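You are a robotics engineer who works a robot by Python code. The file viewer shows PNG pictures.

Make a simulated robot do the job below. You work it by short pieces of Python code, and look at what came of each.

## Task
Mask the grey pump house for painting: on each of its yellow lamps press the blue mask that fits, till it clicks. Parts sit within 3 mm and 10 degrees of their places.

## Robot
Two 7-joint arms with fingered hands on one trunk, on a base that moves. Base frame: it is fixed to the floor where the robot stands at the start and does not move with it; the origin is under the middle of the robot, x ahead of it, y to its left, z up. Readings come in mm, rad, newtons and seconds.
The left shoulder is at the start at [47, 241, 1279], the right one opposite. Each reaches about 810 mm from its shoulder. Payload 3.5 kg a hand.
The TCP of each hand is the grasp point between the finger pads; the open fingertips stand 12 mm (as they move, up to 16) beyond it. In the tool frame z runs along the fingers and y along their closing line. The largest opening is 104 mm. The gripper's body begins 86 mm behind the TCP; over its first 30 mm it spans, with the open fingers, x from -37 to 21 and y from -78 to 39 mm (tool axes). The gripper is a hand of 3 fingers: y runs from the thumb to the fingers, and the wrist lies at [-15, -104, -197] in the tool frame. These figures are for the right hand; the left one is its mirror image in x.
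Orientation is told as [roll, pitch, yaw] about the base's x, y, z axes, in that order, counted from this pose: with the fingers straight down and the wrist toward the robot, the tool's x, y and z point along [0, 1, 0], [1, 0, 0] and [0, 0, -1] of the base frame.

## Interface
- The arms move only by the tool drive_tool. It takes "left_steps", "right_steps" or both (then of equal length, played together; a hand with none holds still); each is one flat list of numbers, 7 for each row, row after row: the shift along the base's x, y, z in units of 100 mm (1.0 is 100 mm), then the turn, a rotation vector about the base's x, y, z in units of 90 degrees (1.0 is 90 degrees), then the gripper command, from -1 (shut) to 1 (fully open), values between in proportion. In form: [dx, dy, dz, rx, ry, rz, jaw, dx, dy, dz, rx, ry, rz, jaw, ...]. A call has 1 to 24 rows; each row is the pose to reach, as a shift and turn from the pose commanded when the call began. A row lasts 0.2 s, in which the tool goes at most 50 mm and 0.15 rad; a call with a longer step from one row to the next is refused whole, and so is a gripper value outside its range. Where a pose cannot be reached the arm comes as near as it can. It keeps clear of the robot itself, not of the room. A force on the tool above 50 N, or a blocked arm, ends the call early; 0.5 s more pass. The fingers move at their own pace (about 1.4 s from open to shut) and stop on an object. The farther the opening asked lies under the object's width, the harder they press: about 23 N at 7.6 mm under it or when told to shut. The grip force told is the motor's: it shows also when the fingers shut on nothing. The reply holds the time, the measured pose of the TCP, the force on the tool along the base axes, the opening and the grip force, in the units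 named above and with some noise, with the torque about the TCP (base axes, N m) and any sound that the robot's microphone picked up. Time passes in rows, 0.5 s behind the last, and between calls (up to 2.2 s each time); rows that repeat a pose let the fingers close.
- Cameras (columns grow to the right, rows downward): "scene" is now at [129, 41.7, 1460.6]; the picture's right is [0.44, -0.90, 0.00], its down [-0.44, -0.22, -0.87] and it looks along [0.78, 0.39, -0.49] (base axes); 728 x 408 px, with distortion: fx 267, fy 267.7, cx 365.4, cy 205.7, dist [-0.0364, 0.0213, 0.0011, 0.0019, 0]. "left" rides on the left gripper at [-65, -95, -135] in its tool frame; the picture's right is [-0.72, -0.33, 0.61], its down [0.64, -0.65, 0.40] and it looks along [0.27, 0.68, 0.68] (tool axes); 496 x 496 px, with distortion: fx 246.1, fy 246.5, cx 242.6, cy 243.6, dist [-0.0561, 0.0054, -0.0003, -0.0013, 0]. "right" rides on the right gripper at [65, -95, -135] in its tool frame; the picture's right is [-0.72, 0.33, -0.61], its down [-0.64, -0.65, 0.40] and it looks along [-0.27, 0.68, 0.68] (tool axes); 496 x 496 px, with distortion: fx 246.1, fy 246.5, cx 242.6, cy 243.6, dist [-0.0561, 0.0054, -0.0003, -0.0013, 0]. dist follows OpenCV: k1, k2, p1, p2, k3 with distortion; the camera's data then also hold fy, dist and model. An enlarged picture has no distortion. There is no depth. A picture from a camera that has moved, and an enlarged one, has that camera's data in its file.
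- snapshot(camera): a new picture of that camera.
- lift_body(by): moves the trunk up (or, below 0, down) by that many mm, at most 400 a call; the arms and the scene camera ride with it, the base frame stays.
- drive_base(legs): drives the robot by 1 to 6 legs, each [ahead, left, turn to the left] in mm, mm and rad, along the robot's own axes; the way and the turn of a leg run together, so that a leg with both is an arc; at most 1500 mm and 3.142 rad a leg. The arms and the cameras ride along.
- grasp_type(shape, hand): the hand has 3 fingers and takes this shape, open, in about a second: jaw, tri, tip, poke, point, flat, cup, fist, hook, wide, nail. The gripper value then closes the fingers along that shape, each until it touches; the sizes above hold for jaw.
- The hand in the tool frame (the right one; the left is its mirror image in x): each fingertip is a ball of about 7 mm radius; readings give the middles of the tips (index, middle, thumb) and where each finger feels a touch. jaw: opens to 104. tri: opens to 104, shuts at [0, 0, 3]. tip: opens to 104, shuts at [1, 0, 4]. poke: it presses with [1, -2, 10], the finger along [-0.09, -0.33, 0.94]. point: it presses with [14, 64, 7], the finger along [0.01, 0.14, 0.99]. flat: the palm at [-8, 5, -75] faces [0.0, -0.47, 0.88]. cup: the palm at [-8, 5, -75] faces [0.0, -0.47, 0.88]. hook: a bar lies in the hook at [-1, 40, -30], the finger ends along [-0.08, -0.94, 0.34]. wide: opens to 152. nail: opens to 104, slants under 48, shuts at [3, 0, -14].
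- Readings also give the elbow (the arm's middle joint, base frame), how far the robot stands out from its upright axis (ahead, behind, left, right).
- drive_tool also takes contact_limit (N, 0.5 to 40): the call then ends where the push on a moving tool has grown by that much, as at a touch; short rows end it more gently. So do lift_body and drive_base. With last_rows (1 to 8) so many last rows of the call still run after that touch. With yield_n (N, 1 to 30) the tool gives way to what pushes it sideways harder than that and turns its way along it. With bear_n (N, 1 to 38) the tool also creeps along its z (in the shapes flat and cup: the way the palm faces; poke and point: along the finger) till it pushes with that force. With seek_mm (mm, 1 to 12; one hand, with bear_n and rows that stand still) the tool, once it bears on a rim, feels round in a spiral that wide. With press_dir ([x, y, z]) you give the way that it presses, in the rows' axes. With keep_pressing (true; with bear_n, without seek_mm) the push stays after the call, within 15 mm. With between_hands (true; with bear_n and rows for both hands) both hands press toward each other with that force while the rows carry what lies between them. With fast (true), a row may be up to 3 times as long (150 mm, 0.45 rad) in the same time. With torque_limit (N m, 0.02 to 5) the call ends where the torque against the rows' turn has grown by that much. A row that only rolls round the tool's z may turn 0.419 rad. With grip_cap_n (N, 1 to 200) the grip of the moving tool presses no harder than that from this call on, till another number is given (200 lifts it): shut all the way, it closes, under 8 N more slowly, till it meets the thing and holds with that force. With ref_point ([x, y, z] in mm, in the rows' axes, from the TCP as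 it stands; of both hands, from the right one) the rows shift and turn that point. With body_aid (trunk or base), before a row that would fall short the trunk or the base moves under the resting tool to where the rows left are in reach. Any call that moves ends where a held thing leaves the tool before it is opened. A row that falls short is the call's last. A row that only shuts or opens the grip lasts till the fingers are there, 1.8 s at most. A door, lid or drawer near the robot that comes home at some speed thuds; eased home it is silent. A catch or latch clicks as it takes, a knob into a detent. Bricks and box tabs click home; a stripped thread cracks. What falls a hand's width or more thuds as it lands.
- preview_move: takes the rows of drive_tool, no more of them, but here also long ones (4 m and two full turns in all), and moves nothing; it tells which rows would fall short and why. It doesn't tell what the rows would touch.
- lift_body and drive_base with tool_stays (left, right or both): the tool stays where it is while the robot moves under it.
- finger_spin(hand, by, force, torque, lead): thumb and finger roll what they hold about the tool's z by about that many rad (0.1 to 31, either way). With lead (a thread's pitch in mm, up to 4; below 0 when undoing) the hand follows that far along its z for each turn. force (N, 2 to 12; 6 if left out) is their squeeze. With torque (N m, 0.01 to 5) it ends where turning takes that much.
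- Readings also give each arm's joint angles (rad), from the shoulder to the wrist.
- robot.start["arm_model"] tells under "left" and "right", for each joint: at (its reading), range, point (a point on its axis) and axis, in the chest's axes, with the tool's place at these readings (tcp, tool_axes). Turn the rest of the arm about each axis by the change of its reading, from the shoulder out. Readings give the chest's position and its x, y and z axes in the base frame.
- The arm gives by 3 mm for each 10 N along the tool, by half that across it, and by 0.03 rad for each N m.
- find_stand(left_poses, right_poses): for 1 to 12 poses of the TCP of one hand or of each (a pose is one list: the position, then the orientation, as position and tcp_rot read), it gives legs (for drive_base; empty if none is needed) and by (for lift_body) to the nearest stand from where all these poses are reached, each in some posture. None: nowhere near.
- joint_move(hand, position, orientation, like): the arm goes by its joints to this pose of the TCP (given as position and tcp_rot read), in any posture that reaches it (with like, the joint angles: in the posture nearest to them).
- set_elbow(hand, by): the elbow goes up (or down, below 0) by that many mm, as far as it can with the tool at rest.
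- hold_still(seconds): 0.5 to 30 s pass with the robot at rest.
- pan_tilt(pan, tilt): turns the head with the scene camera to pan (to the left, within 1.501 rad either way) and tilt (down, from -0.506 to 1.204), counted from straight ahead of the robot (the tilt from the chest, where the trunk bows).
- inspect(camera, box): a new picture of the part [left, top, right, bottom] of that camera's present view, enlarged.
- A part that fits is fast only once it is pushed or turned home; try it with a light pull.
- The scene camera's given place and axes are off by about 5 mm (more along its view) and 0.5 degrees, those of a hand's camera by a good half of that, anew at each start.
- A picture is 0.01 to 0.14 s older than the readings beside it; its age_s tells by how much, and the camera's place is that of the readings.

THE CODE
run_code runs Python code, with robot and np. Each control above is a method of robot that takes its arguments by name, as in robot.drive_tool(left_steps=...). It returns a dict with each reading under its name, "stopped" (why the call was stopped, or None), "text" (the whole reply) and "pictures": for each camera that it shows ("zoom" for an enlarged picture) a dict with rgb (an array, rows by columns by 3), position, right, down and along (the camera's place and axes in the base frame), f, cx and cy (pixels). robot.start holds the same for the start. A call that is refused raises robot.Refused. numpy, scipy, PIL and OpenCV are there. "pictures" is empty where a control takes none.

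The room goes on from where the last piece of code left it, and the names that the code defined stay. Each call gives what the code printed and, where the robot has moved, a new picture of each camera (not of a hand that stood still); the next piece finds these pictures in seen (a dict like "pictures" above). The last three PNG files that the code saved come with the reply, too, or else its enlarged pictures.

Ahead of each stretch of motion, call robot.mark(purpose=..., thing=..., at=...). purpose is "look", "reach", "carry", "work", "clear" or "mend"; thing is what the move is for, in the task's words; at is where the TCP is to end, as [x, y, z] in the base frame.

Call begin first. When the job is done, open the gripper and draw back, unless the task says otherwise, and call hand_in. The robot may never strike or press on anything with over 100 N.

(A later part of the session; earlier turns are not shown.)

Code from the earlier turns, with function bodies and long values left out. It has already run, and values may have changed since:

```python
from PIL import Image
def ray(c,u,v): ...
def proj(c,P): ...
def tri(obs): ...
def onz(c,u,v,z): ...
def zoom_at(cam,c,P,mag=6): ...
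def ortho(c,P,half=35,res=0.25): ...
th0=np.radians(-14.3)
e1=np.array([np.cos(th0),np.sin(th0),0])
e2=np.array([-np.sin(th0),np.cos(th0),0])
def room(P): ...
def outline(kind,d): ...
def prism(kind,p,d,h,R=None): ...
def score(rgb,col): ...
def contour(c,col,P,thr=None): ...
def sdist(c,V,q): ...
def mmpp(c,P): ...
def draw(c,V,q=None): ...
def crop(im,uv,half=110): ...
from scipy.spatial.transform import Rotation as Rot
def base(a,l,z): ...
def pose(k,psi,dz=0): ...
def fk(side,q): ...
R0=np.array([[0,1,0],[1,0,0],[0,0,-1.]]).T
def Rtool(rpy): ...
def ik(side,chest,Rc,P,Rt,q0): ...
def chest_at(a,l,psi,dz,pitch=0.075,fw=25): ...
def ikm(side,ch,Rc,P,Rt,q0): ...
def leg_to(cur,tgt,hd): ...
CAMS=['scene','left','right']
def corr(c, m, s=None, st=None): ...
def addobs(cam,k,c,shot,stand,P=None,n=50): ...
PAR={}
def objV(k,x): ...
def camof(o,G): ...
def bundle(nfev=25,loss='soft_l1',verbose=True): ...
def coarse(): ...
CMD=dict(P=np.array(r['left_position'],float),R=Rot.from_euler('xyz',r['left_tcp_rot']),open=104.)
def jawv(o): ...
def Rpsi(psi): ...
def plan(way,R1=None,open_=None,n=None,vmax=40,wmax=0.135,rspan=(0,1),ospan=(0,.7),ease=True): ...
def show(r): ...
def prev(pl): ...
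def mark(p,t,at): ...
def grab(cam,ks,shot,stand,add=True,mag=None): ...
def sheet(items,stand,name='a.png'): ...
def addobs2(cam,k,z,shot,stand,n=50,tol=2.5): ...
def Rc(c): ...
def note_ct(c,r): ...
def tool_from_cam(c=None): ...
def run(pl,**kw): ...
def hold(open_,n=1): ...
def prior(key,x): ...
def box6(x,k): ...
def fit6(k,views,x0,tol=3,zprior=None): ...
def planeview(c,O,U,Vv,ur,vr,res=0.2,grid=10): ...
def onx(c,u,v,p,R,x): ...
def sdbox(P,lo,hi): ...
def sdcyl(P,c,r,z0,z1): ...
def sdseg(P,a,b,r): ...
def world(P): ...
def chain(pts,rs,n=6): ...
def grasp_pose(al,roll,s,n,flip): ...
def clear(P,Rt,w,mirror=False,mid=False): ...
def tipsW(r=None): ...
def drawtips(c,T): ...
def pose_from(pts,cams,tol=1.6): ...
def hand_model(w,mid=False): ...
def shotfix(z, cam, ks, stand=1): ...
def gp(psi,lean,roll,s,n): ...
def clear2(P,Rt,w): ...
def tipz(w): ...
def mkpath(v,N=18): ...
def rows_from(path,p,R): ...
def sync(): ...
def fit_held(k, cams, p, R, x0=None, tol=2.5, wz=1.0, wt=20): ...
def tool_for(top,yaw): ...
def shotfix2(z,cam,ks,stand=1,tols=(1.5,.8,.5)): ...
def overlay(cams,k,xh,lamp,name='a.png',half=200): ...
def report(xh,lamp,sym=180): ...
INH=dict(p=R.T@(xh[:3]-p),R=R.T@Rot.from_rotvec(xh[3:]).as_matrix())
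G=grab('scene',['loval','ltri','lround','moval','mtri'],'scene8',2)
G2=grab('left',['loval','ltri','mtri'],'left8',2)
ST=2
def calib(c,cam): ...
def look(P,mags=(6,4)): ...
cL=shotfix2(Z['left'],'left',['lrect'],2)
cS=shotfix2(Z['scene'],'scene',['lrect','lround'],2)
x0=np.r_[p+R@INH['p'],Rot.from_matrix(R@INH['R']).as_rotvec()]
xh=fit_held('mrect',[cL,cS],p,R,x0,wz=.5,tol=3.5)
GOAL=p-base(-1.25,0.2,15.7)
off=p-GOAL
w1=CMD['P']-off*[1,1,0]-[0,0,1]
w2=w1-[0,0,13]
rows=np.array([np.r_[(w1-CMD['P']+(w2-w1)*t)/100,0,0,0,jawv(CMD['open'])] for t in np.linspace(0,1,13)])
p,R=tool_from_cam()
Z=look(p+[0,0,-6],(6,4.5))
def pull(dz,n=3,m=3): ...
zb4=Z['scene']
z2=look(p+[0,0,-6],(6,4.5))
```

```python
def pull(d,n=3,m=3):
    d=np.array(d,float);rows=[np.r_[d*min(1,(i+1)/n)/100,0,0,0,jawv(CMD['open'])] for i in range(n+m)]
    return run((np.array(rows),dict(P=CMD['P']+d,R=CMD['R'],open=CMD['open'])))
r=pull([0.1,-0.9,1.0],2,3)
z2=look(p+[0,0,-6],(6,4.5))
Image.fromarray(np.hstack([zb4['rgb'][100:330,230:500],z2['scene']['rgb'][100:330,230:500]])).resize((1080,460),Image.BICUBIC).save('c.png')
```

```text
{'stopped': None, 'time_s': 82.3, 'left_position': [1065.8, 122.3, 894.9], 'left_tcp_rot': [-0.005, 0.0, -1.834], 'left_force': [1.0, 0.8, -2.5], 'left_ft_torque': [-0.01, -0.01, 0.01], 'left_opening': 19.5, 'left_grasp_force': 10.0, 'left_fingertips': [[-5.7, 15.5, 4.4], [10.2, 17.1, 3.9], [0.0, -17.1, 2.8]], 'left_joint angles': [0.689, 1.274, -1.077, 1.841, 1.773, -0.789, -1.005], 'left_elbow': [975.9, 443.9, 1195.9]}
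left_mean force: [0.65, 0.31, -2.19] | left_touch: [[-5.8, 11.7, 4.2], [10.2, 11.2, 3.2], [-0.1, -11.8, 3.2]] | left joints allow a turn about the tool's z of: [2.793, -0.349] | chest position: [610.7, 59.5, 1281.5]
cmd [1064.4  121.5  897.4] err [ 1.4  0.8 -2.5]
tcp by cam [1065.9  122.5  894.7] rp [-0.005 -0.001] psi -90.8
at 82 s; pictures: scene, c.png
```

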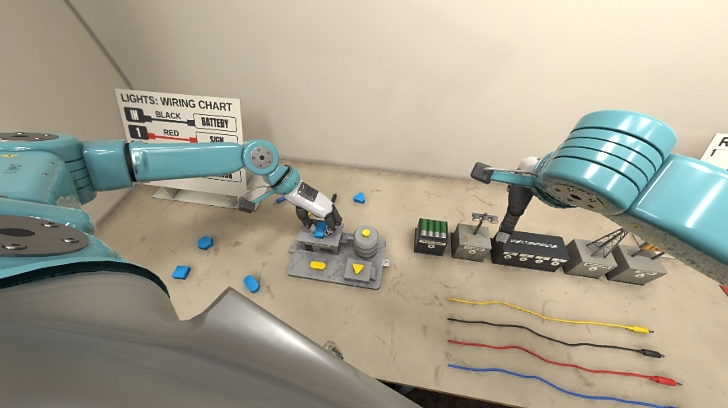

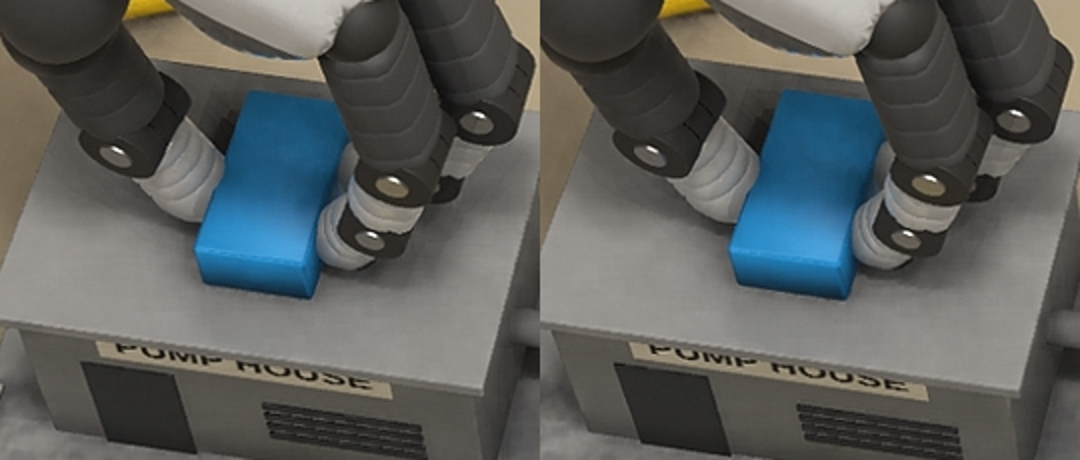

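```python
def toW(P): # fit frame -> frame of the present readings
    s=PAR['st',ST];Zr=Rot.from_euler('z',s[2]*1e-3).as_matrix();o=np.array([1000,200,0.])
    return Zr.T@(np.array(P[:3])-o-[s[0],s[1],0])+o
mark('clear','blue rectangular mask',CMD['P']+[0,0,30])
rows=np.array([[0,0,-.015,0,0,0,jawv(26)],[0,0,-.015,0,0,0,jawv(36)],[0,0,.0,0,0,0,jawv(42)],[0,0,.10,0,0,0,jawv(46)],[0,0,.25,0,0,0,jawv(50)]])
r=run((rows,dict(P=CMD['P']+[0,0,25],R=CMD['R'],open=50.)))
p,R=sync()
X=PAR['o','moval'];psi=np.degrees(X[3]-th0)-180-2.6;Rt=Rpsi(psi).as_matrix()@R0
g=toW(X)-Rt[:,0]*1.3+Rt[:,1]*0;hov=g*[1,1,0]+[0,0,866]
pl=plan([p+base(-25,25,14),hov+[0,0,50],hov],Rpsi(psi),open_=62,vmax=35)
pv=prev(pl)
if 'every row is in reach' in pv['text']:
    mark('reach','blue oval mask',g*[1,1,0]+[0,0,833])
    r=run(pl)
    G=grab('left',['moval','loval'],'left9',2);sheet([('left',k,z) for k,z in G.items()],2)
    Image.fromarray(robot.inspect(camera='scene',box=[275,205,396,295])['pictures']['zoom']['rgb']).save('c.png')
```

```text
{'stopped': None, 'time_s': 84.5, 'left_position': [1064.8, 122.5, 921.1], 'left_tcp_rot': [-0.005, 0.0, -1.834], 'left_force': [0.1, 0.8, -0.5], 'left_ft_torque': [0.02, 0.01, -0.02], 'left_opening': 47.9, 'left_grasp_force': 0.2, 'left_fingertips': [[-6.2, 32.3, 3.8], [10.8, 31.6, 4.3], [0.5, -33.5, 2.7]], 'left_joint angles': [0.716, 1.319, -1.051, 1.902, 1.782, -0.824, -0.958], 'left_elbow': [976.2, 449.4, 1209.4]}
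left joints allow a turn about the tool's z of: [2.793, -0.524] | chest position: [610.3, 59.3, 1281.5]
cmd [1064.4  121.5  922.4] err [ 0.4  1.  -1.3]
tcp by cam [1063.4  122.2  920.3] rp [-0.003 -0.003] psi -90.8
9 rows: every row is in reach
left fingertips at the last pose, as now bent (base frame): [[941.0, 277.0, 862.0], [951.0, 263.0, 862.0], [997.0, 311.0, 864.0]]
{'stopped': None, 'time_s': 86.7, 'left_position': [969.8, 289.4, 867.3], 'left_tcp_rot': [0.006, 0.002, -2.509], 'left_force': [0.1, -0.2, -0.1], 'left_ft_torque': [-0.05, 0.0, 0.0], 'left_opening': 62.5, 'left_grasp_force': 0.1, 'left_fingertips': [[-6.3, 38.1, 4.1], [11.1, 37.9, 3.6], [1.1, -38.3, 3.1]], 'left_joint angles': [0.456, 1.593, -1.199, 1.913, 2.098, -0.927, -2.042], 'left_elbow': [943.3, 491.9, 1265.2]}
left joints allow a turn about the tool's z of: [2.269, -2.443] | chest position: [610.4, 59.4, 1281.5]
cmd [967.9 291.4 866. ] err [ 1.9 -2.   1.3]
tcp by cam [970.1 290.2 867.4] rp [0.005 0.   ] psi -129.5
at 87 s; pictures: scene, left, a.png, c.png
```

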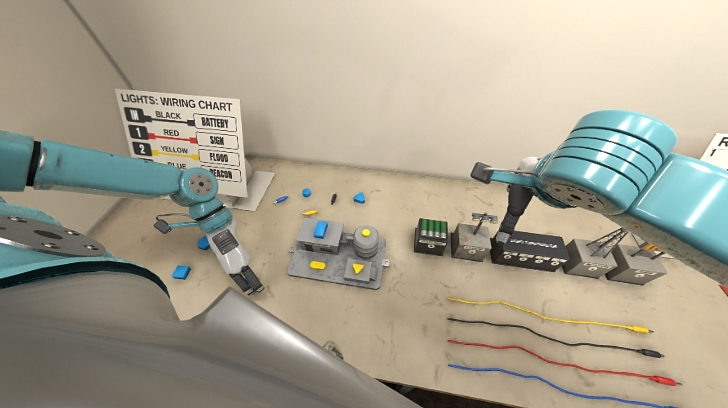

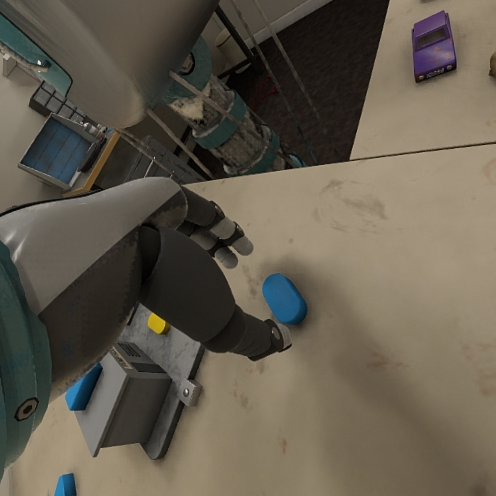

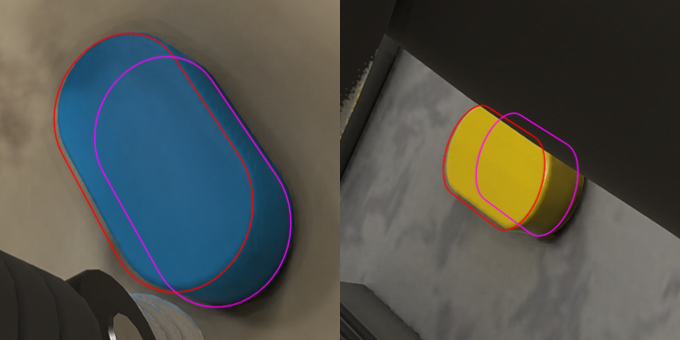

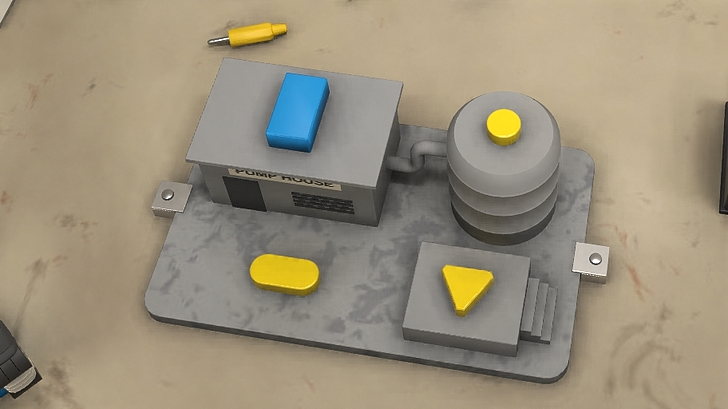

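```python
addobs2('left','moval',G['moval'],'left9',2,tol=2)
bundle(6,verbose=False);X=PAR['o','moval'];print(room(X[:3]),np.degrees(X[3]-th0),X[4:7],PAR['s','left9'],PAR['st',2])
def seenfix(k,shot,c):
    # where the object is in the frame of this shot's own reading
    X=PAR['o',k];a=corr(c,PAR['m','left'],PAR['s',shot],PAR['st',ST]);b=corr(c,PAR['m','left'])
    return b['position']+Rc(b)@(Rc(a).T@(X[:3]-a['position']))
p,R=tool_from_cam();bias=p-CMD['P']
g=seenfix('moval','left9',G['moval'])-R[:,0]*1.3;g[2]=833.2;print(g,bias)
mark('reach','blue oval mask',g)
r=run(plan([g-bias+[0,0,14],g-bias+[0,0,4]],n=4,open_=57))
p,R=tool_from_cam();bias=p-CMD['P'];print('off',R.T@(p-g))
r=run(plan([g-bias+[0,0,2],g-bias-[0,0,1]],n=5,ease=False),contact_limit=2.5)
p,R=tool_from_cam();print('off',R.T@(p-g))
Z=look(X[:3],(6,4));Image.fromarray(drawtips(corr(Z['left'],PAR['m','left']),tipsW())).save('b.png')
```

```text
[867.196 521.436 834.484] 53.28050469302744 [44.247 24.294 12.266] [-0.231  0.017 -0.146 -0.034 -0.288  0.113] [ 0.733  0.578 -0.021]
[967.493 291.695 833.2  ] [ 2.235 -1.161  1.446]
{'stopped': None, 'time_s': 87.9, 'left_position': [968.3, 291.2, 836.0], 'left_tcp_rot': [0.004, 0.002, -2.507], 'left_force': [-0.5, 0.1, 0.2], 'left_ft_torque': [0.07, 0.01, 0.02], 'left_opening': 56.3, 'left_grasp_force': 0.0, 'left_fingertips': [[-6.6, 36.5, 3.1], [10.6, 36.1, 3.4], [-0.1, -37.9, 3.4]], 'left_joint angles': [0.424, 1.518, -1.22, 1.833, 2.077, -0.895, -2.077], 'left_elbow': [943.4, 486.5, 1241.9]}
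left joints allow a turn about the tool's z of: [2.269, -0.873] | chest position: [610.5, 59.4, 1281.5]
cmd [965.3 292.9 835.8] err [ 3.  -1.7  0.2]
tcp by cam [968.4 291.3 835.6] rp [0.004 0.002] psi -129.5
off [ 0.881 -0.493 -2.43 ]
{'stopped': None, 'time_s': 89.1, 'left_position': [966.2, 293.6, 833.1], 'left_tcp_rot': [0.004, 0.004, -2.507], 'left_force': [-0.6, 0.0, -0.4], 'left_ft_torque': [0.0, 0.04, -0.02], 'left_opening': 57.7, 'left_grasp_force': 0.1, 'left_fingertips': [[-6.6, 36.5, 3.1], [10.6, 36.1, 3.4], [-0.1, -37.9, 3.4]], 'left_joint angles': [0.419, 1.515, -1.223, 1.826, 2.077, -0.888, -2.086], 'left_elbow': [944.7, 488.6, 1242.6]}
left joints allow a turn about the tool's z of: [2.269, -0.873] | chest position: [610.5, 59.4, 1281.5]
cmd [964.3 293.3 832.3] err [1.9 0.3 0.8]
tcp by cam [966.3 293.6 833.4] rp [0.004 0.002] psi -129.4
off [-2.269 -0.199 -0.205]
at 89 s; pictures: scene, left, b.png
```

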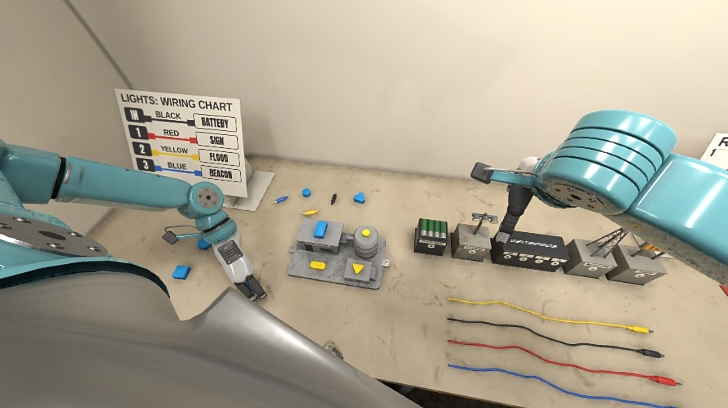

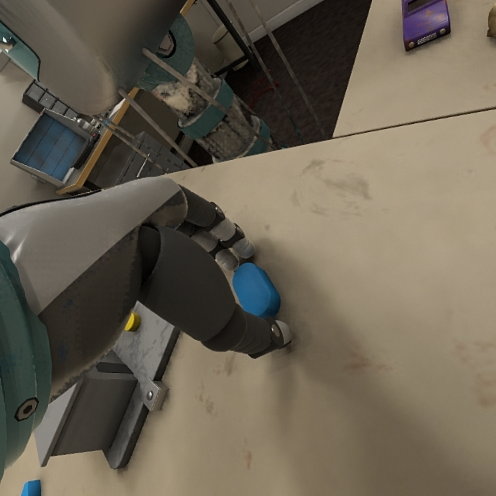

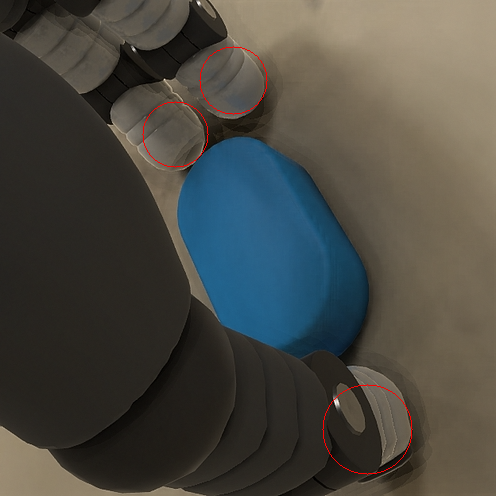

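```python
mark('reach','blue oval mask',g)
r=run(plan([CMD['P']+R[:,0]*1.6-[0,0,.2]],n=2,open_=52))
p,R=tool_from_cam();print('off',R.T@(p-g))
if abs((R.T@(p-g))[0])<1.6:
    r=run(hold(30),grip_cap_n=10)
    p,R=tool_from_cam();PG=p.copy()
Z=look(X[:3],(6,4));Image.fromarray(drawtips(corr(Z['left'],PAR['m','left']),tipsW())).save('b.png')
```

```text
{'stopped': None, 'time_s': 90.0, 'left_position': [967.6, 291.8, 833.4], 'left_tcp_rot': [0.004, 0.004, -2.507], 'left_force': [0.0, -0.4, -0.9], 'left_ft_torque': [0.03, -0.01, 0.01], 'left_opening': 51.7, 'left_grasp_force': 0.1, 'left_fingertips': [[-5.1, 31.5, 3.7], [10.6, 33.3, 3.5], [-0.1, -33.8, 3.0]], 'left_joint angles': [0.421, 1.511, -1.222, 1.824, 2.075, -0.89, -2.082], 'left_elbow': [943.4, 487.8, 1242.4]}
left joints allow a turn about the tool's z of: [2.269, -0.873] | chest position: [610.4, 59.4, 1281.5]
cmd [965.3 292.  832.1] err [ 2.3 -0.2  1.3]
tcp by cam [968.  291.9 833.4] rp [0.005 0.001] psi -129.4
off [ 0.132 -0.503 -0.206]
{'stopped': None, 'time_s': 91.3, 'left_position': [967.5, 291.8, 833.4], 'left_tcp_rot': [0.004, 0.004, -2.507], 'left_force': [0.7, -0.4, 0.0], 'left_ft_torque': [-0.03, -0.01, 0.0], 'left_opening': 36.4, 'left_grasp_force': 10.0, 'left_fingertips': [[-6.0, 24.1, 3.9], [11.0, 25.4, 3.5], [-0.6, -26.9, 3.2]], 'left_joint angles': [0.421, 1.511, -1.222, 1.824, 2.075, -0.89, -2.082], 'left_elbow': [943.4, 487.8, 1242.4]}
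left_mean force: [-0.11, 0.0, 0.03] | left_touch: [[-2.3, 19.9, 4.7], [7.3, 21.1, 4.3], [-0.7, -22.3, 2.9]] | left joints allow a turn about the tool's z of: [2.269, -0.873] | chest position: [610.4, 59.3, 1281.5]
cmd [965.3 292.  832.1] err [ 2.2 -0.2  1.3]
tcp by cam [967.9 291.9 833.4] rp [0.005 0.001] psi -129.4
at 91 s; pictures: scene, left, b.png
```

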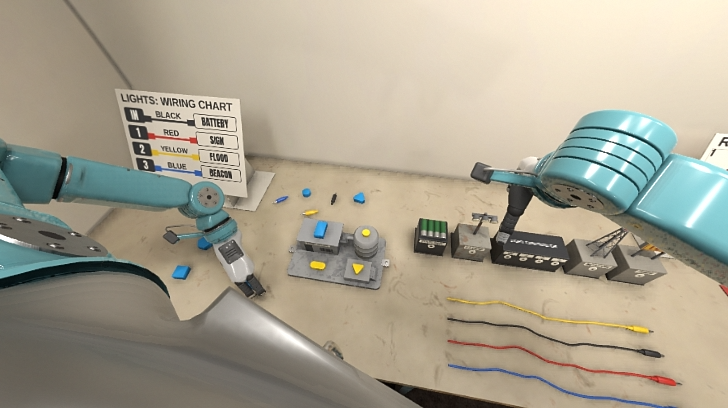

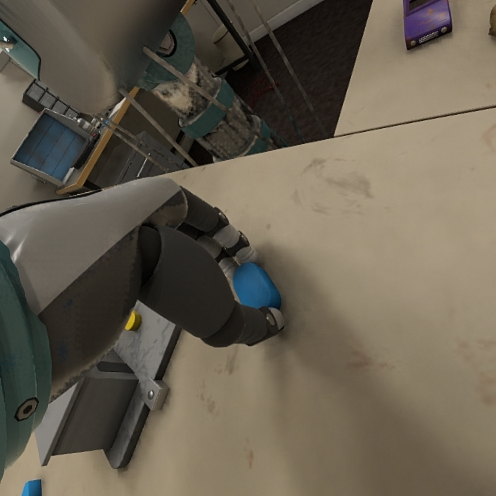

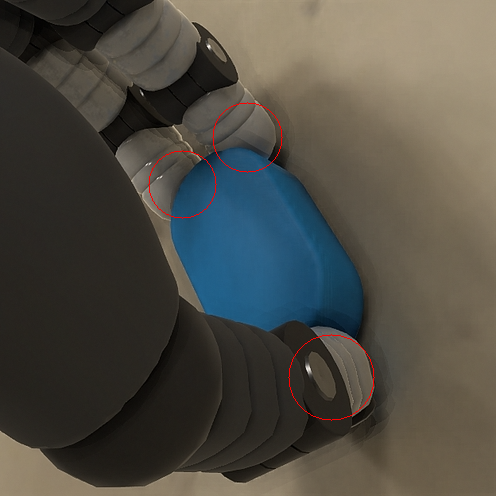

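```python
def tcpF():
    c=calib(robot.snapshot(camera='left')['pictures']['left'],'left');p,R=tool_from_cam()
    s=PAR['st',ST];Zr=Rot.from_euler('z',s[2]*1e-3).as_matrix();o=np.array([1000,200,0.])
    return Zr@(p-o)+o+[s[0],s[1],0],Zr@R
pf,Rf=tcpF();cL=corr(Z['left'],PAR['m','left'],PAR['s','left9'],PAR['st',ST])
xh=fit_held('moval',[cL],pf,Rf,np.r_[X[:3],0,0,X[3]],wz=5,wt=60,tol=3)
INH=dict(p=Rf.T@(xh[:3]-pf),R=Rf.T@Rot.from_rotvec(xh[3:]).as_matrix())
L=PAR['o','loval'];Pt,Rt=tool_for(toW(L)+[0,0,12.3+17],L[3]);e=Rot.from_matrix(Rt@R0.T).as_euler('xyz');print(room(Pt),e,np.degrees(e[2]-th0))
p,R=sync()
pl=plan([p+[0,0,32],base(890,440,885),Pt+[0,0,20]+base(-6,8,0),Pt],Rot.from_euler('z',e[2]),vmax=25,rspan=(.12,.75))
pv=prev(pl)
if 'every row is in reach' in pv['text']:
    mark('carry','blue oval mask',L[:3]+[0,0,2.3])
    r=run(pl)
    p,R=tool_from_cam();pf,Rf=tcpF()
    Z=look(p+[0,0,-14],(6,3.5))
    Image.fromarray(Z['left']['rgb']).save('b.png');Image.fromarray(Z['scene']['rgb']).save('c.png')
```

```text
held: d [ 0.2  -1.58  0.08] [-0.3  0.   1.2] in tool [ 2.78  1.24 -1.14] n [ 0.001 -0.004 -1.   ] [136]
[934.13  378.044 866.898] [ 0.001  0.004 -1.883] -93.60090615950006
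11 rows: every row is in reach
left fingertips at the last pose, as now bent (base frame): [[985.0, 114.0, 862.0], [1001.0, 108.0, 862.0], [1006.0, 161.0, 863.0]]
{'stopped': None, 'time_s': 94.0, 'left_position': [997.3, 134.4, 867.0], 'left_tcp_rot': [-0.004, 0.002, -1.886], 'left_force': [0.7, 0.7, -0.2], 'left_ft_torque': [-0.02, 0.01, 0.02], 'left_opening': 36.4, 'left_grasp_force': 10.3, 'left_fingertips': [[-6.0, 24.1, 3.9], [11.0, 25.4, 3.5], [-0.6, -26.9, 3.2]], 'left_joint angles': [0.595, 1.34, -1.182, 2.019, 1.635, -0.618, -0.937], 'left_elbow': [966.7, 460.8, 1200.6]}
left_touch: [[-3.0, 19.9, 4.6], [8.1, 20.9, 3.6], [-0.3, -22.4, 3.5]] | left joints allow a turn about the tool's z of: [3.491, -0.175] | chest position: [610.6, 60.5, 1280.0]
cmd [998.6 135.6 866.9] err [-1.3 -1.2  0.1]
tcp by cam [998.9 135.  866.4] rp [-0.004  0.001] psi -93.7
at 94 s; pictures: scene, left, a.png, b.png, c.png
```

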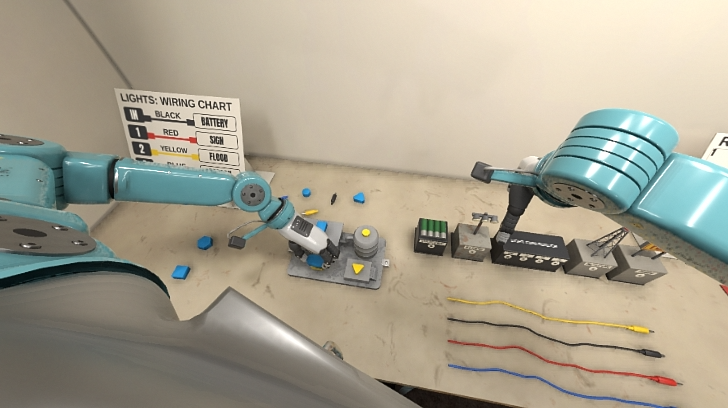

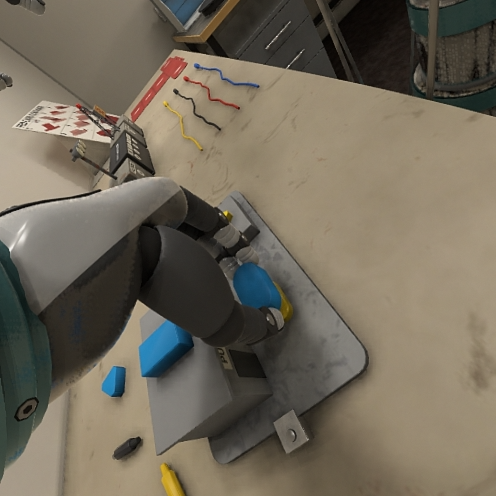

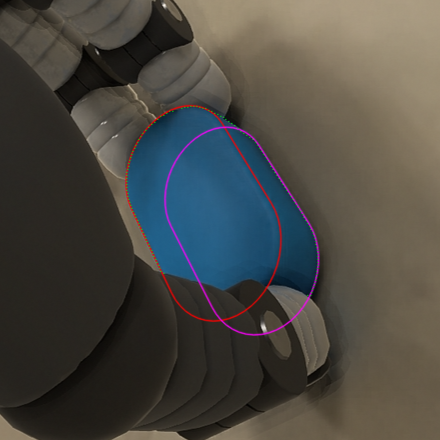

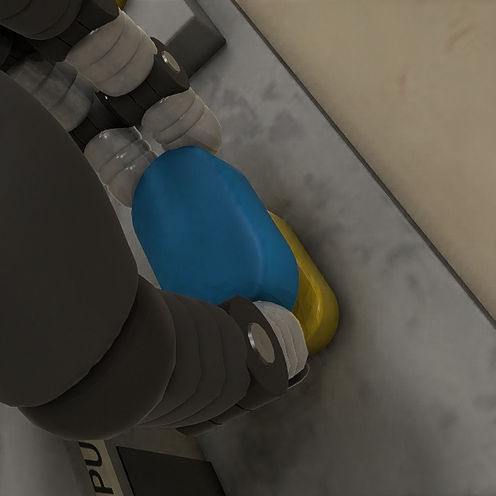

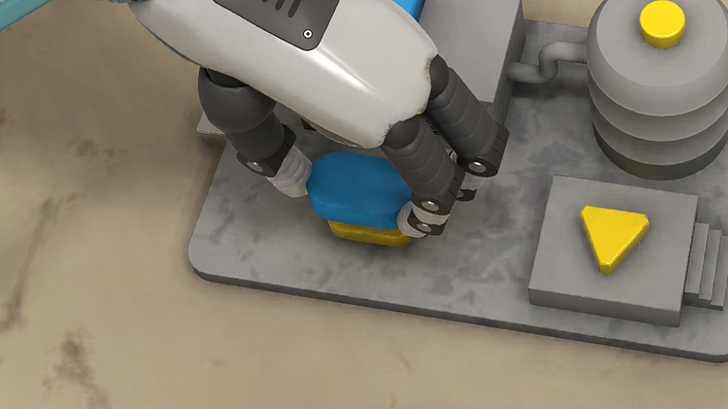

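```python
cL=shotfix2(Z['left'],'left',['loval'],2);cS=shotfix2(Z['scene'],'scene',['loval','ltri'],2)
x0=np.r_[pf+Rf@INH['p'],Rot.from_matrix(Rf@INH['R']).as_rotvec()]
print('by kinematics:');report(x0,'loval')
xh=fit_held('moval',[cL],pf,Rf,x0,wz=3,wt=50,tol=3);report(xh,'loval')
xh=fit_held('moval',[cL,cS],pf,Rf,x0,wz=.7,wt=40,tol=3);d,dy=report(xh,'loval')
overlay([cL,cS],'moval',xh,'loval','b.png',220)
```

```text
left shot [ 0.64 -1.07  0.    0.67  0.57 -0.24] {'loval': 56}
scene shot [ 0.04 -0.04 -0.11 -0.15 -0.07  0.68] {'loval': 82, 'ltri': 181}
by kinematics:
mask bottom - lamp top (room) [ 0.45 -0.52 16.44] dyaw -0.14 tilt [0.005 0.003 1.   ]
held: d [-1.53  0.26 -0.12] [-0.  -0.  -0.6] in tool [ 1.25  1.47 -1.02] n [ 0.001 -0.004 -1.   ] [120]
mask bottom - lamp top (room) [-1.09 -0.65 16.32] dyaw -0.69 tilt [0.004 0.003 1.   ]
held: d [-1.66  0.76  0.6 ] [ 0.8 -0.  -0.1] in tool [ 0.96  1.04 -1.73] n [ 0.005  0.008 -1.   ] [120, 193]
mask bottom - lamp top (room) [-1.39 -0.04 17.04] dyaw -0.23 tilt [ 0.008 -0.009  1.   ]
at 94 s; pictures: a.png, b.png
```

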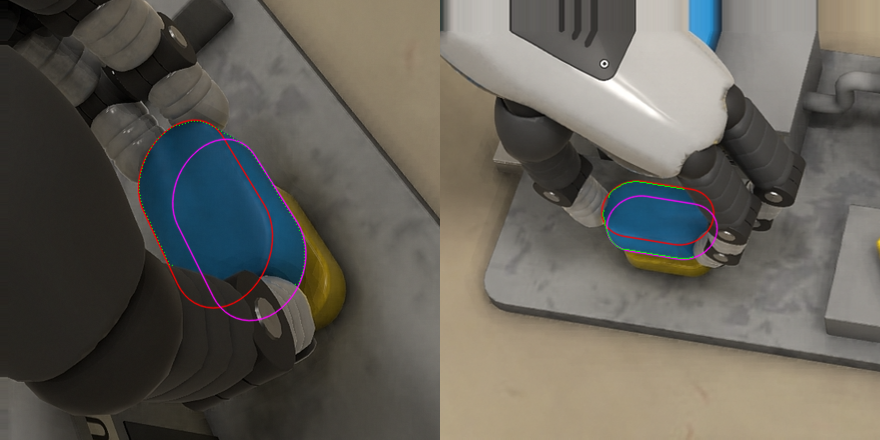

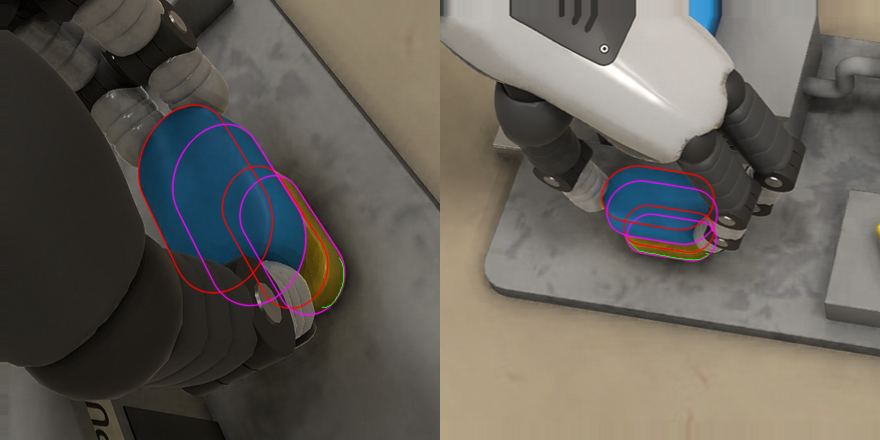

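```python
x1=fit_held('moval',[cS],pf,Rf,x0,wz=5,wt=60,tol=3);report(x1,'loval')
cS2=shotfix2(Z['scene'],'scene',['ltri'],2);x1=fit_held('moval',[cS2],pf,Rf,x0,wz=5,wt=60,tol=3);report(x1,'loval')
cL0=calib(Z['left'],'left');x1=fit_held('moval',[cL0],pf,Rf,x0,wz=5,wt=60,tol=3);report(x1,'loval')
def bright(c,g=.55):
    d=dict(c);d['rgb']=(255*(c['rgb']/255.)**g).astype(np.uint8);return d
zz=zoom_at('left',calib(robot.snapshot(camera='left')['pictures']['left'],'left'),L[:3]+base(-5,8,-4),6)
V=objV('loval',L)
Image.fromarray(np.hstack([draw(bright(calib(zz,'left')),V),draw(bright(corr(zz,PAR['m','left'],np.array([0.64,-1.07,0.,0.67,0.57,-0.24]),PAR['st',2])),V)])).save('b.png')
```

```text
held: d [-1.32  1.01 -0.01] [ 0.3  0.1 -0.1] in tool [ 1.21  0.69 -1.12] n [ 0.004 -0.    -1.   ] [192]
mask bottom - lamp top (room) [-1.11  0.19 16.42] dyaw -0.26 tilt [ 0.007 -0.001  1.   ]
scene shot [-0.01 -0.03 -0.06 -0.18 -0.04  0.22] {'ltri': 182}
held: d [-1.42  0.97 -0.02] [ 0.3  0.1 -0.1] in tool [ 1.14  0.76 -1.12] n [ 0.004 -0.    -1.   ] [192]
mask bottom - lamp top (room) [-1.19  0.12 16.42] dyaw -0.22 tilt [ 0.007 -0.001  1.   ]
held: d [-0.14  0.44 -0.05] [ 0.  -0.  -0.6] in tool [ 2.52  0.86 -1.09] n [ 0.001 -0.004 -1.   ] [120]
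mask bottom - lamp top (room) [ 0.21 -0.12 16.38] dyaw -0.7 tilt [0.005 0.003 1.   ]
at 94 s; pictures: a.png, b.png
```

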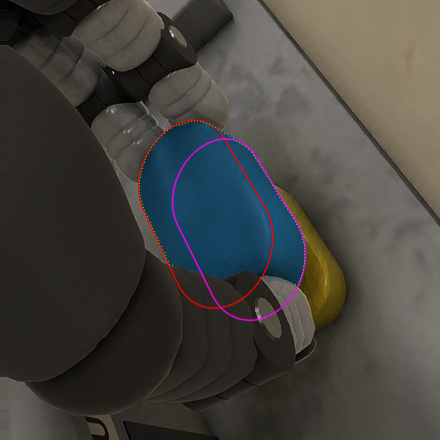

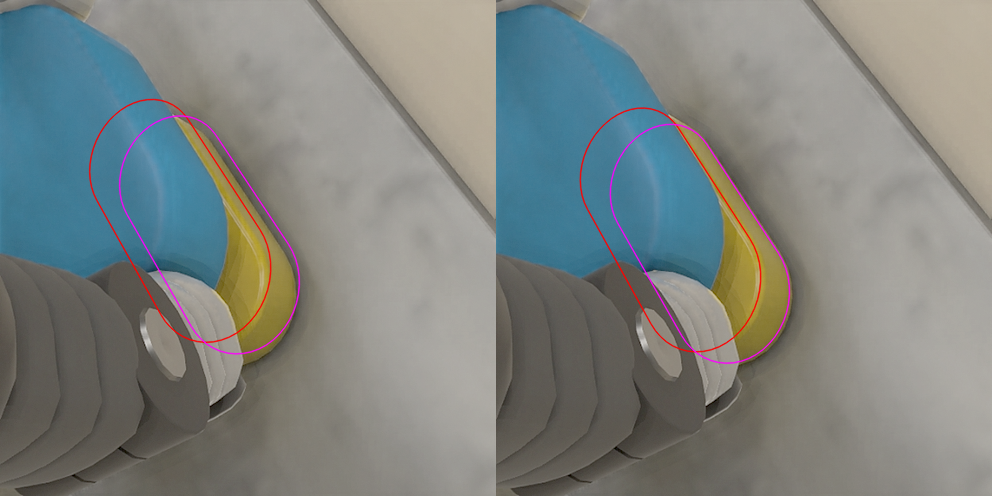

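```python
def seat(thing,d,dy,limit=5):
    global GOAL
    p,R=tool_from_cam();GOAL=p-d;bias=p-CMD['P']
    mark('carry',thing,GOAL-[0,0,8])
    r=run(plan([GOAL-bias+[0,0,5],GOAL-bias+[0,0,2.5]],Rot.from_euler('z',-dy,degrees=True)*CMD['R'],n=4))
    p,R=tool_from_cam();off=p-GOAL;print('off',room(off));return off
def press(thing,off,limit=5,depth=13,gain=.6):
    mark('work',thing,GOAL-[0,0,8])
    w1=CMD['P']-gain*off*[1,1,0]-[0,0,1];w2=w1-[0,0,depth]
    rows=np.array([np.r_[(w1-CMD['P']+(w2-w1)*t)/100,0,0,0,jawv(CMD['open'])] for t in np.linspace(0,1,13)])
    r=run((rows,dict(P=w2,R=CMD['R'],open=CMD['open'])),contact_limit=limit)
    p,R=tool_from_cam();print('off',room(p-GOAL));return r
off=seat('blue oval mask',base(-1.2,-.1,16.6),-.35)
r=press('blue oval mask',off)
p,R=tool_from_cam();Z=look(p+[0,0,-6],(6,4))
Image.fromarray(bright(Z['left'],.7)['rgb']).save('b.png');Image.fromarray(Z['scene']['rgb']).save('c.png')
```

```text
{'stopped': None, 'time_s': 95.1, 'left_position': [998.6, 133.3, 851.5], 'left_tcp_rot': [-0.006, 0.001, -1.877], 'left_force': [-0.4, -0.5, -0.6], 'left_ft_torque': [-0.01, -0.05, -0.01], 'left_opening': 36.4, 'left_grasp_force': 10.4, 'left_fingertips': [[-6.0, 24.1, 3.9], [11.0, 25.4, 3.5], [-0.6, -26.9, 3.2]], 'left_joint angles': [0.576, 1.311, -1.189, 1.979, 1.632, -0.599, -0.956], 'left_elbow': [965.2, 452.7, 1193.1]}
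left_touch: [[-3.2, 20.5, 4.4], [8.2, 21.2, 4.6], [0.3, -22.5, 3.5]] | left joints allow a turn about the tool's z of: [3.491, -0.175] | chest position: [610.7, 60.5, 1280.0]
cmd [999.8 135.4 852.8] err [-1.2 -2.1 -1.3]
tcp by cam [998.5 135.2 851. ] rp [-0.006  0.001] psi -93.3
off [-1.722  0.007  1.123]
{'stopped': "stopped in row 13 (left hand): the force on the tool changed by as much as was asked; the commanded pose now lies on the row's line, as far along as the tool got", 'time_s': 98.4, 'left_position': [998.8, 134.3, 841.3], 'left_tcp_rot': [-0.006, 0.003, -1.879], 'left_force': [-1.2, 0.8, 1.1], 'left_ft_torque': [-0.03, 0.01, -0.03], 'left_opening': 36.4, 'left_grasp_force': 10.1, 'left_fingertips': [[-6.0, 24.1, 3.9], [11.6, 23.7, 4.1], [-1.5, -26.9, 3.6]], 'left_joint angles': [0.56, 1.288, -1.192, 1.948, 1.634, -0.586, -0.981], 'left_elbow': [965.6, 450.9, 1188.1]}
left_touch: [[-4.2, 19.3, 4.0], [8.2, 21.1, 3.7], [0.2, -22.6, 3.3]] | left joints allow a turn about the tool's z of: [3.491, -0.175] | chest position: [610.4, 60.6, 1280.0] | heard: snap | stopped in row 13 (left hand): the force on the tool changed by as much as was asked; the commanded pose now lies on the row's line, as far along as the tool got
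cmd [998.8 134.3 841.3] err [-2.  -0.8  2.5]
tcp by cam [999.9 135.4 842.2] rp [-0.003  0.001] psi -93.3
off [-0.358  0.465 -7.679]
at 98 s; pictures: scene, left, b.png, c.png
```

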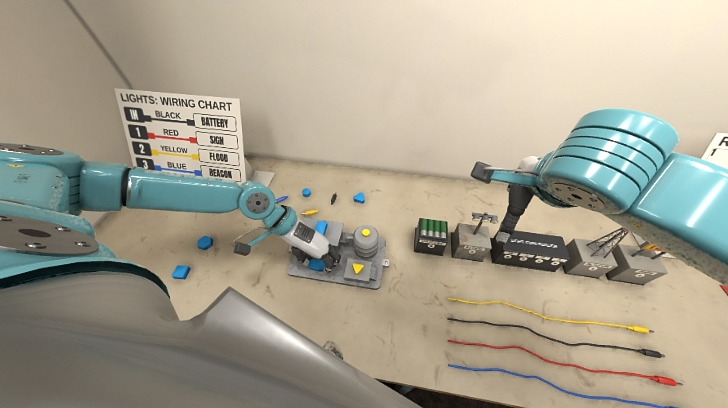

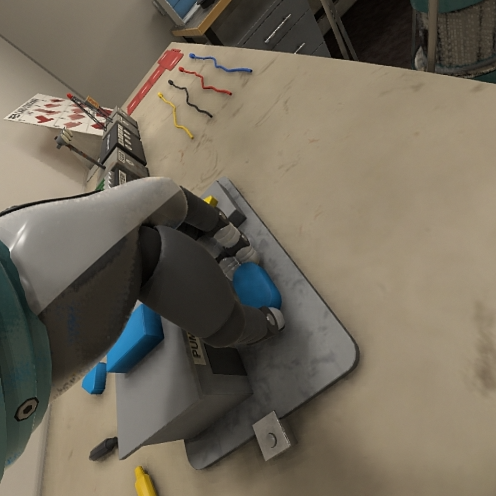

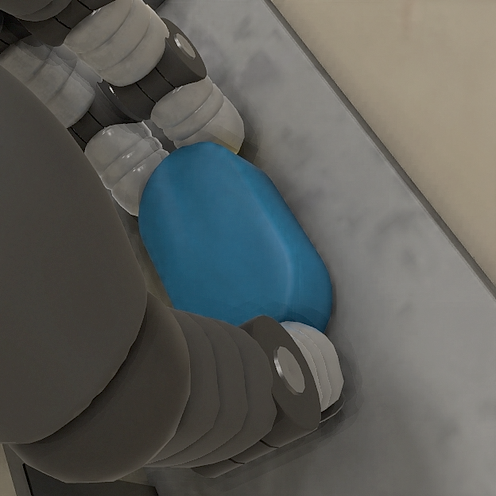

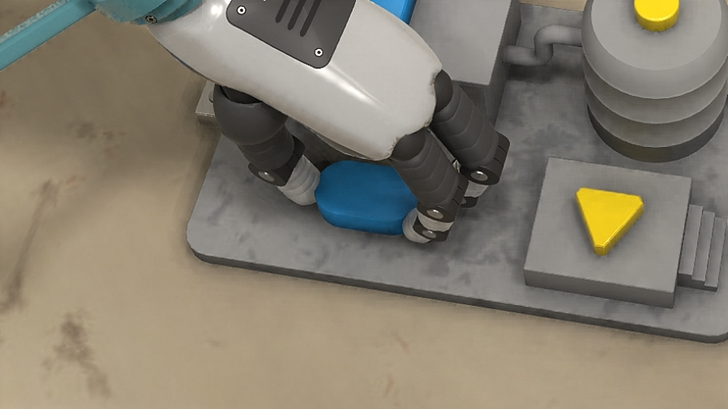

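```python
mark('work','blue oval mask',CMD['P']+[0,0,2.5])
r=pull([0,0,2.6],3,3)
z2=look(p+[0,0,-6],(6,4))
Image.fromarray(np.hstack([Z['scene']['rgb'][90:320,230:500],z2['scene']['rgb'][90:320,230:500]])).resize((1080,460),Image.BICUBIC).save('c.png')
```

```text
{'stopped': None, 'time_s': 99.6, 'left_position': [998.7, 134.6, 842.2], 'left_tcp_rot': [-0.007, 0.005, -1.878], 'left_force': [-2.2, -0.4, -2.9], 'left_ft_torque': [0.02, 0.01, -0.02], 'left_opening': 36.2, 'left_grasp_force': 10.1, 'left_fingertips': [[-6.0, 24.1, 3.9], [11.2, 24.5, 4.6], [-1.5, -26.9, 3.6]], 'left_joint angles': [0.562, 1.29, -1.19, 1.948, 1.635, -0.59, -0.981], 'left_elbow': [965.2, 453.1, 1184.3]}
left_mean force: [-2.44, -0.17, -1.37] | left_touch: [[-3.8, 19.9, 3.5], [8.0, 20.2, 4.2], [0.5, -22.0, 3.3]] | left joints allow a turn about the tool's z of: [3.491, -0.175] | chest position: [610.5, 60.5, 1280.0]
cmd [998.8 134.3 843.9] err [-0.1  0.3 -1.7]
tcp by cam [999.6 134.9 843. ] rp [-0.006  0.001] psi -93.3
at 100 s; pictures: scene, c.png
```

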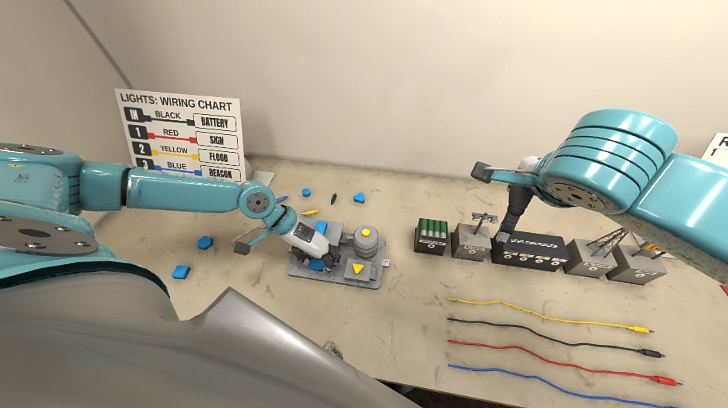

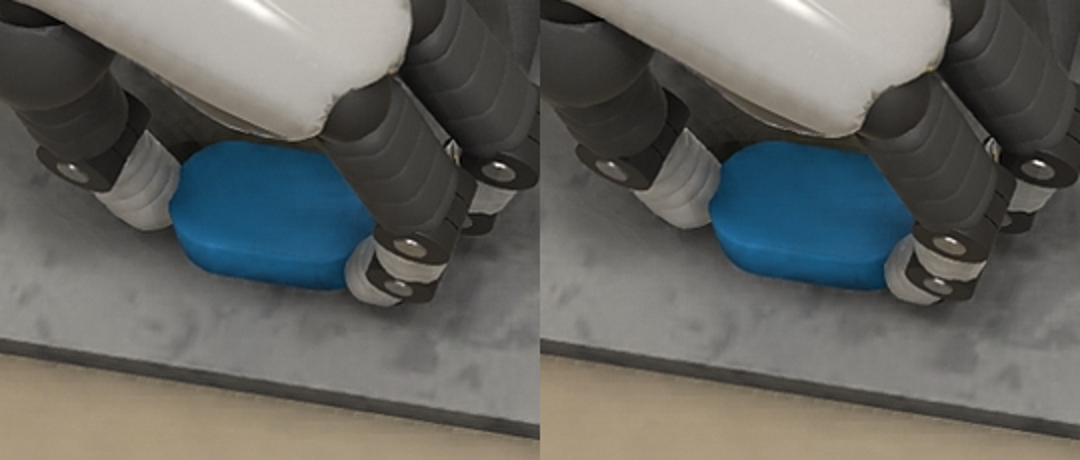

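```python
cS0=calib(robot.snapshot(camera='scene')['pictures']['scene'],'scene')
zt=zoom_at('scene',cS0,base(1160,400,825),5);ct=calib(zt,'scene')
Image.fromarray(planeview(ct,base(0,0,826),-e2,-e1,(-560,-260),(-1230,-1060),res=.3,grid=20)).save('c.png')
mark('clear','blue oval mask',CMD['P']+[0,0,40])
rows=np.array([[0,0,-.015,0,0,0,jawv(44)],[0,0,-.015,0,0,0,jawv(52)],[0,0,.0,0,0,0,jawv(56)],[0,0,.12,0,0,0,jawv(56)],[0,0,.36,0,0,0,jawv(56)]])
r=run((rows,dict(P=CMD['P']+[0,0,36],R=CMD['R'],open=56.)))
p,R=sync()
X=PAR['o','mtri'];psi=np.degrees(X[3]-th0)-180;Rt=Rpsi(psi).as_matrix()@R0
g=toW(X)-Rt[:,0]*1.2-Rt[:,1]*2.9;hov=g*[1,1,0]+[0,0,866]
pl=plan([p*[1,1,0]+[0,0,945],base(1030,355,962),hov+[0,0,75],hov],Rpsi(psi),open_=48,vmax=42,rspan=(.2,.9))
print([room(p+q[:3]*100).round() for q in pl[0]])
pv=prev(pl)
if 'every row is in reach' in pv['text']:
    mark('reach','blue triangular mask',g*[1,1,0]+[0,0,833])
    r=run(pl)
    G=grab('left',['mtri','lround','mround'],'left10',2);sheet([('left',k,z) for k,z in G.items()],2)
```

```text
{'stopped': None, 'time_s': 101.8, 'left_position': [1000.7, 134.6, 878.9], 'left_tcp_rot': [-0.006, 0.004, -1.877], 'left_force': [-0.1, 0.4, -0.3], 'left_ft_torque': [-0.05, 0.0, 0.0], 'left_opening': 55.2, 'left_grasp_force': 0.1, 'left_fingertips': [[-6.5, 34.1, 4.5], [11.2, 35.1, 4.2], [-0.2, -36.6, 2.9]], 'left_joint angles': [0.599, 1.361, -1.154, 2.046, 1.641, -0.637, -0.911], 'left_elbow': [962.1, 463.1, 1206.8]}
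left joints allow a turn about the tool's z of: [3.491, -0.175] | chest position: [610.5, 60.5, 1280.0]
cmd [998.8 134.3 879.9] err [ 1.9  0.3 -1. ]
tcp by cam [1000.4  134.6  878.6] rp [-0.003  0.003] psi -93.3
[array([936., 378., 885.]), array([936., 378., 905.]), array([945., 375., 936.]), array([979., 367., 953.]), array([1017.,  358.,  957.]), array([1055.,  348.,  956.]), array([1094.,  339.,  952.]), array([1131.,  329.,  944.]), array([1163.,  321.,  924.]), array([1170.,  319.,  892.]), array([1170.,  319.,  873.]), array([1170.,  319.,  866.])]
12 rows: every row is in reach
left fingertips at the last pose, as now bent (base frame): [[1209.0, -15.0, 863.0], [1226.0, -14.0, 863.0], [1209.0, 56.0, 864.0]]
{'stopped': None, 'time_s': 104.6, 'left_position': [1211.5, 19.9, 868.0], 'left_tcp_rot': [0.0, 0.001, -1.492], 'left_force': [0.0, -0.3, -0.5], 'left_ft_torque': [0.0, -0.01, 0.0], 'left_opening': 48.3, 'left_grasp_force': 0.1, 'left_fingertips': [[-6.3, 31.4, 4.4], [10.4, 30.9, 3.5], [-0.4, -31.6, 3.4]], 'left_joint angles': [0.916, 0.777, -1.012, 1.138, 1.6, -0.887, -0.864], 'left_elbow': [1019.6, 312.6, 1134.0]}
left joints allow a turn about the tool's z of: [0.524, -2.967] | chest position: [611.0, 59.9, 1278.1]
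cmd [1212.4   20.1  866. ] err [-0.9 -0.2  2. ]
tcp by cam [1211.3   20.4  866.8] rp [ 0.001 -0.002] psi -71.3
lround out of view
mround out of view
at 105 s; pictures: scene, left, c.png, a.png
```

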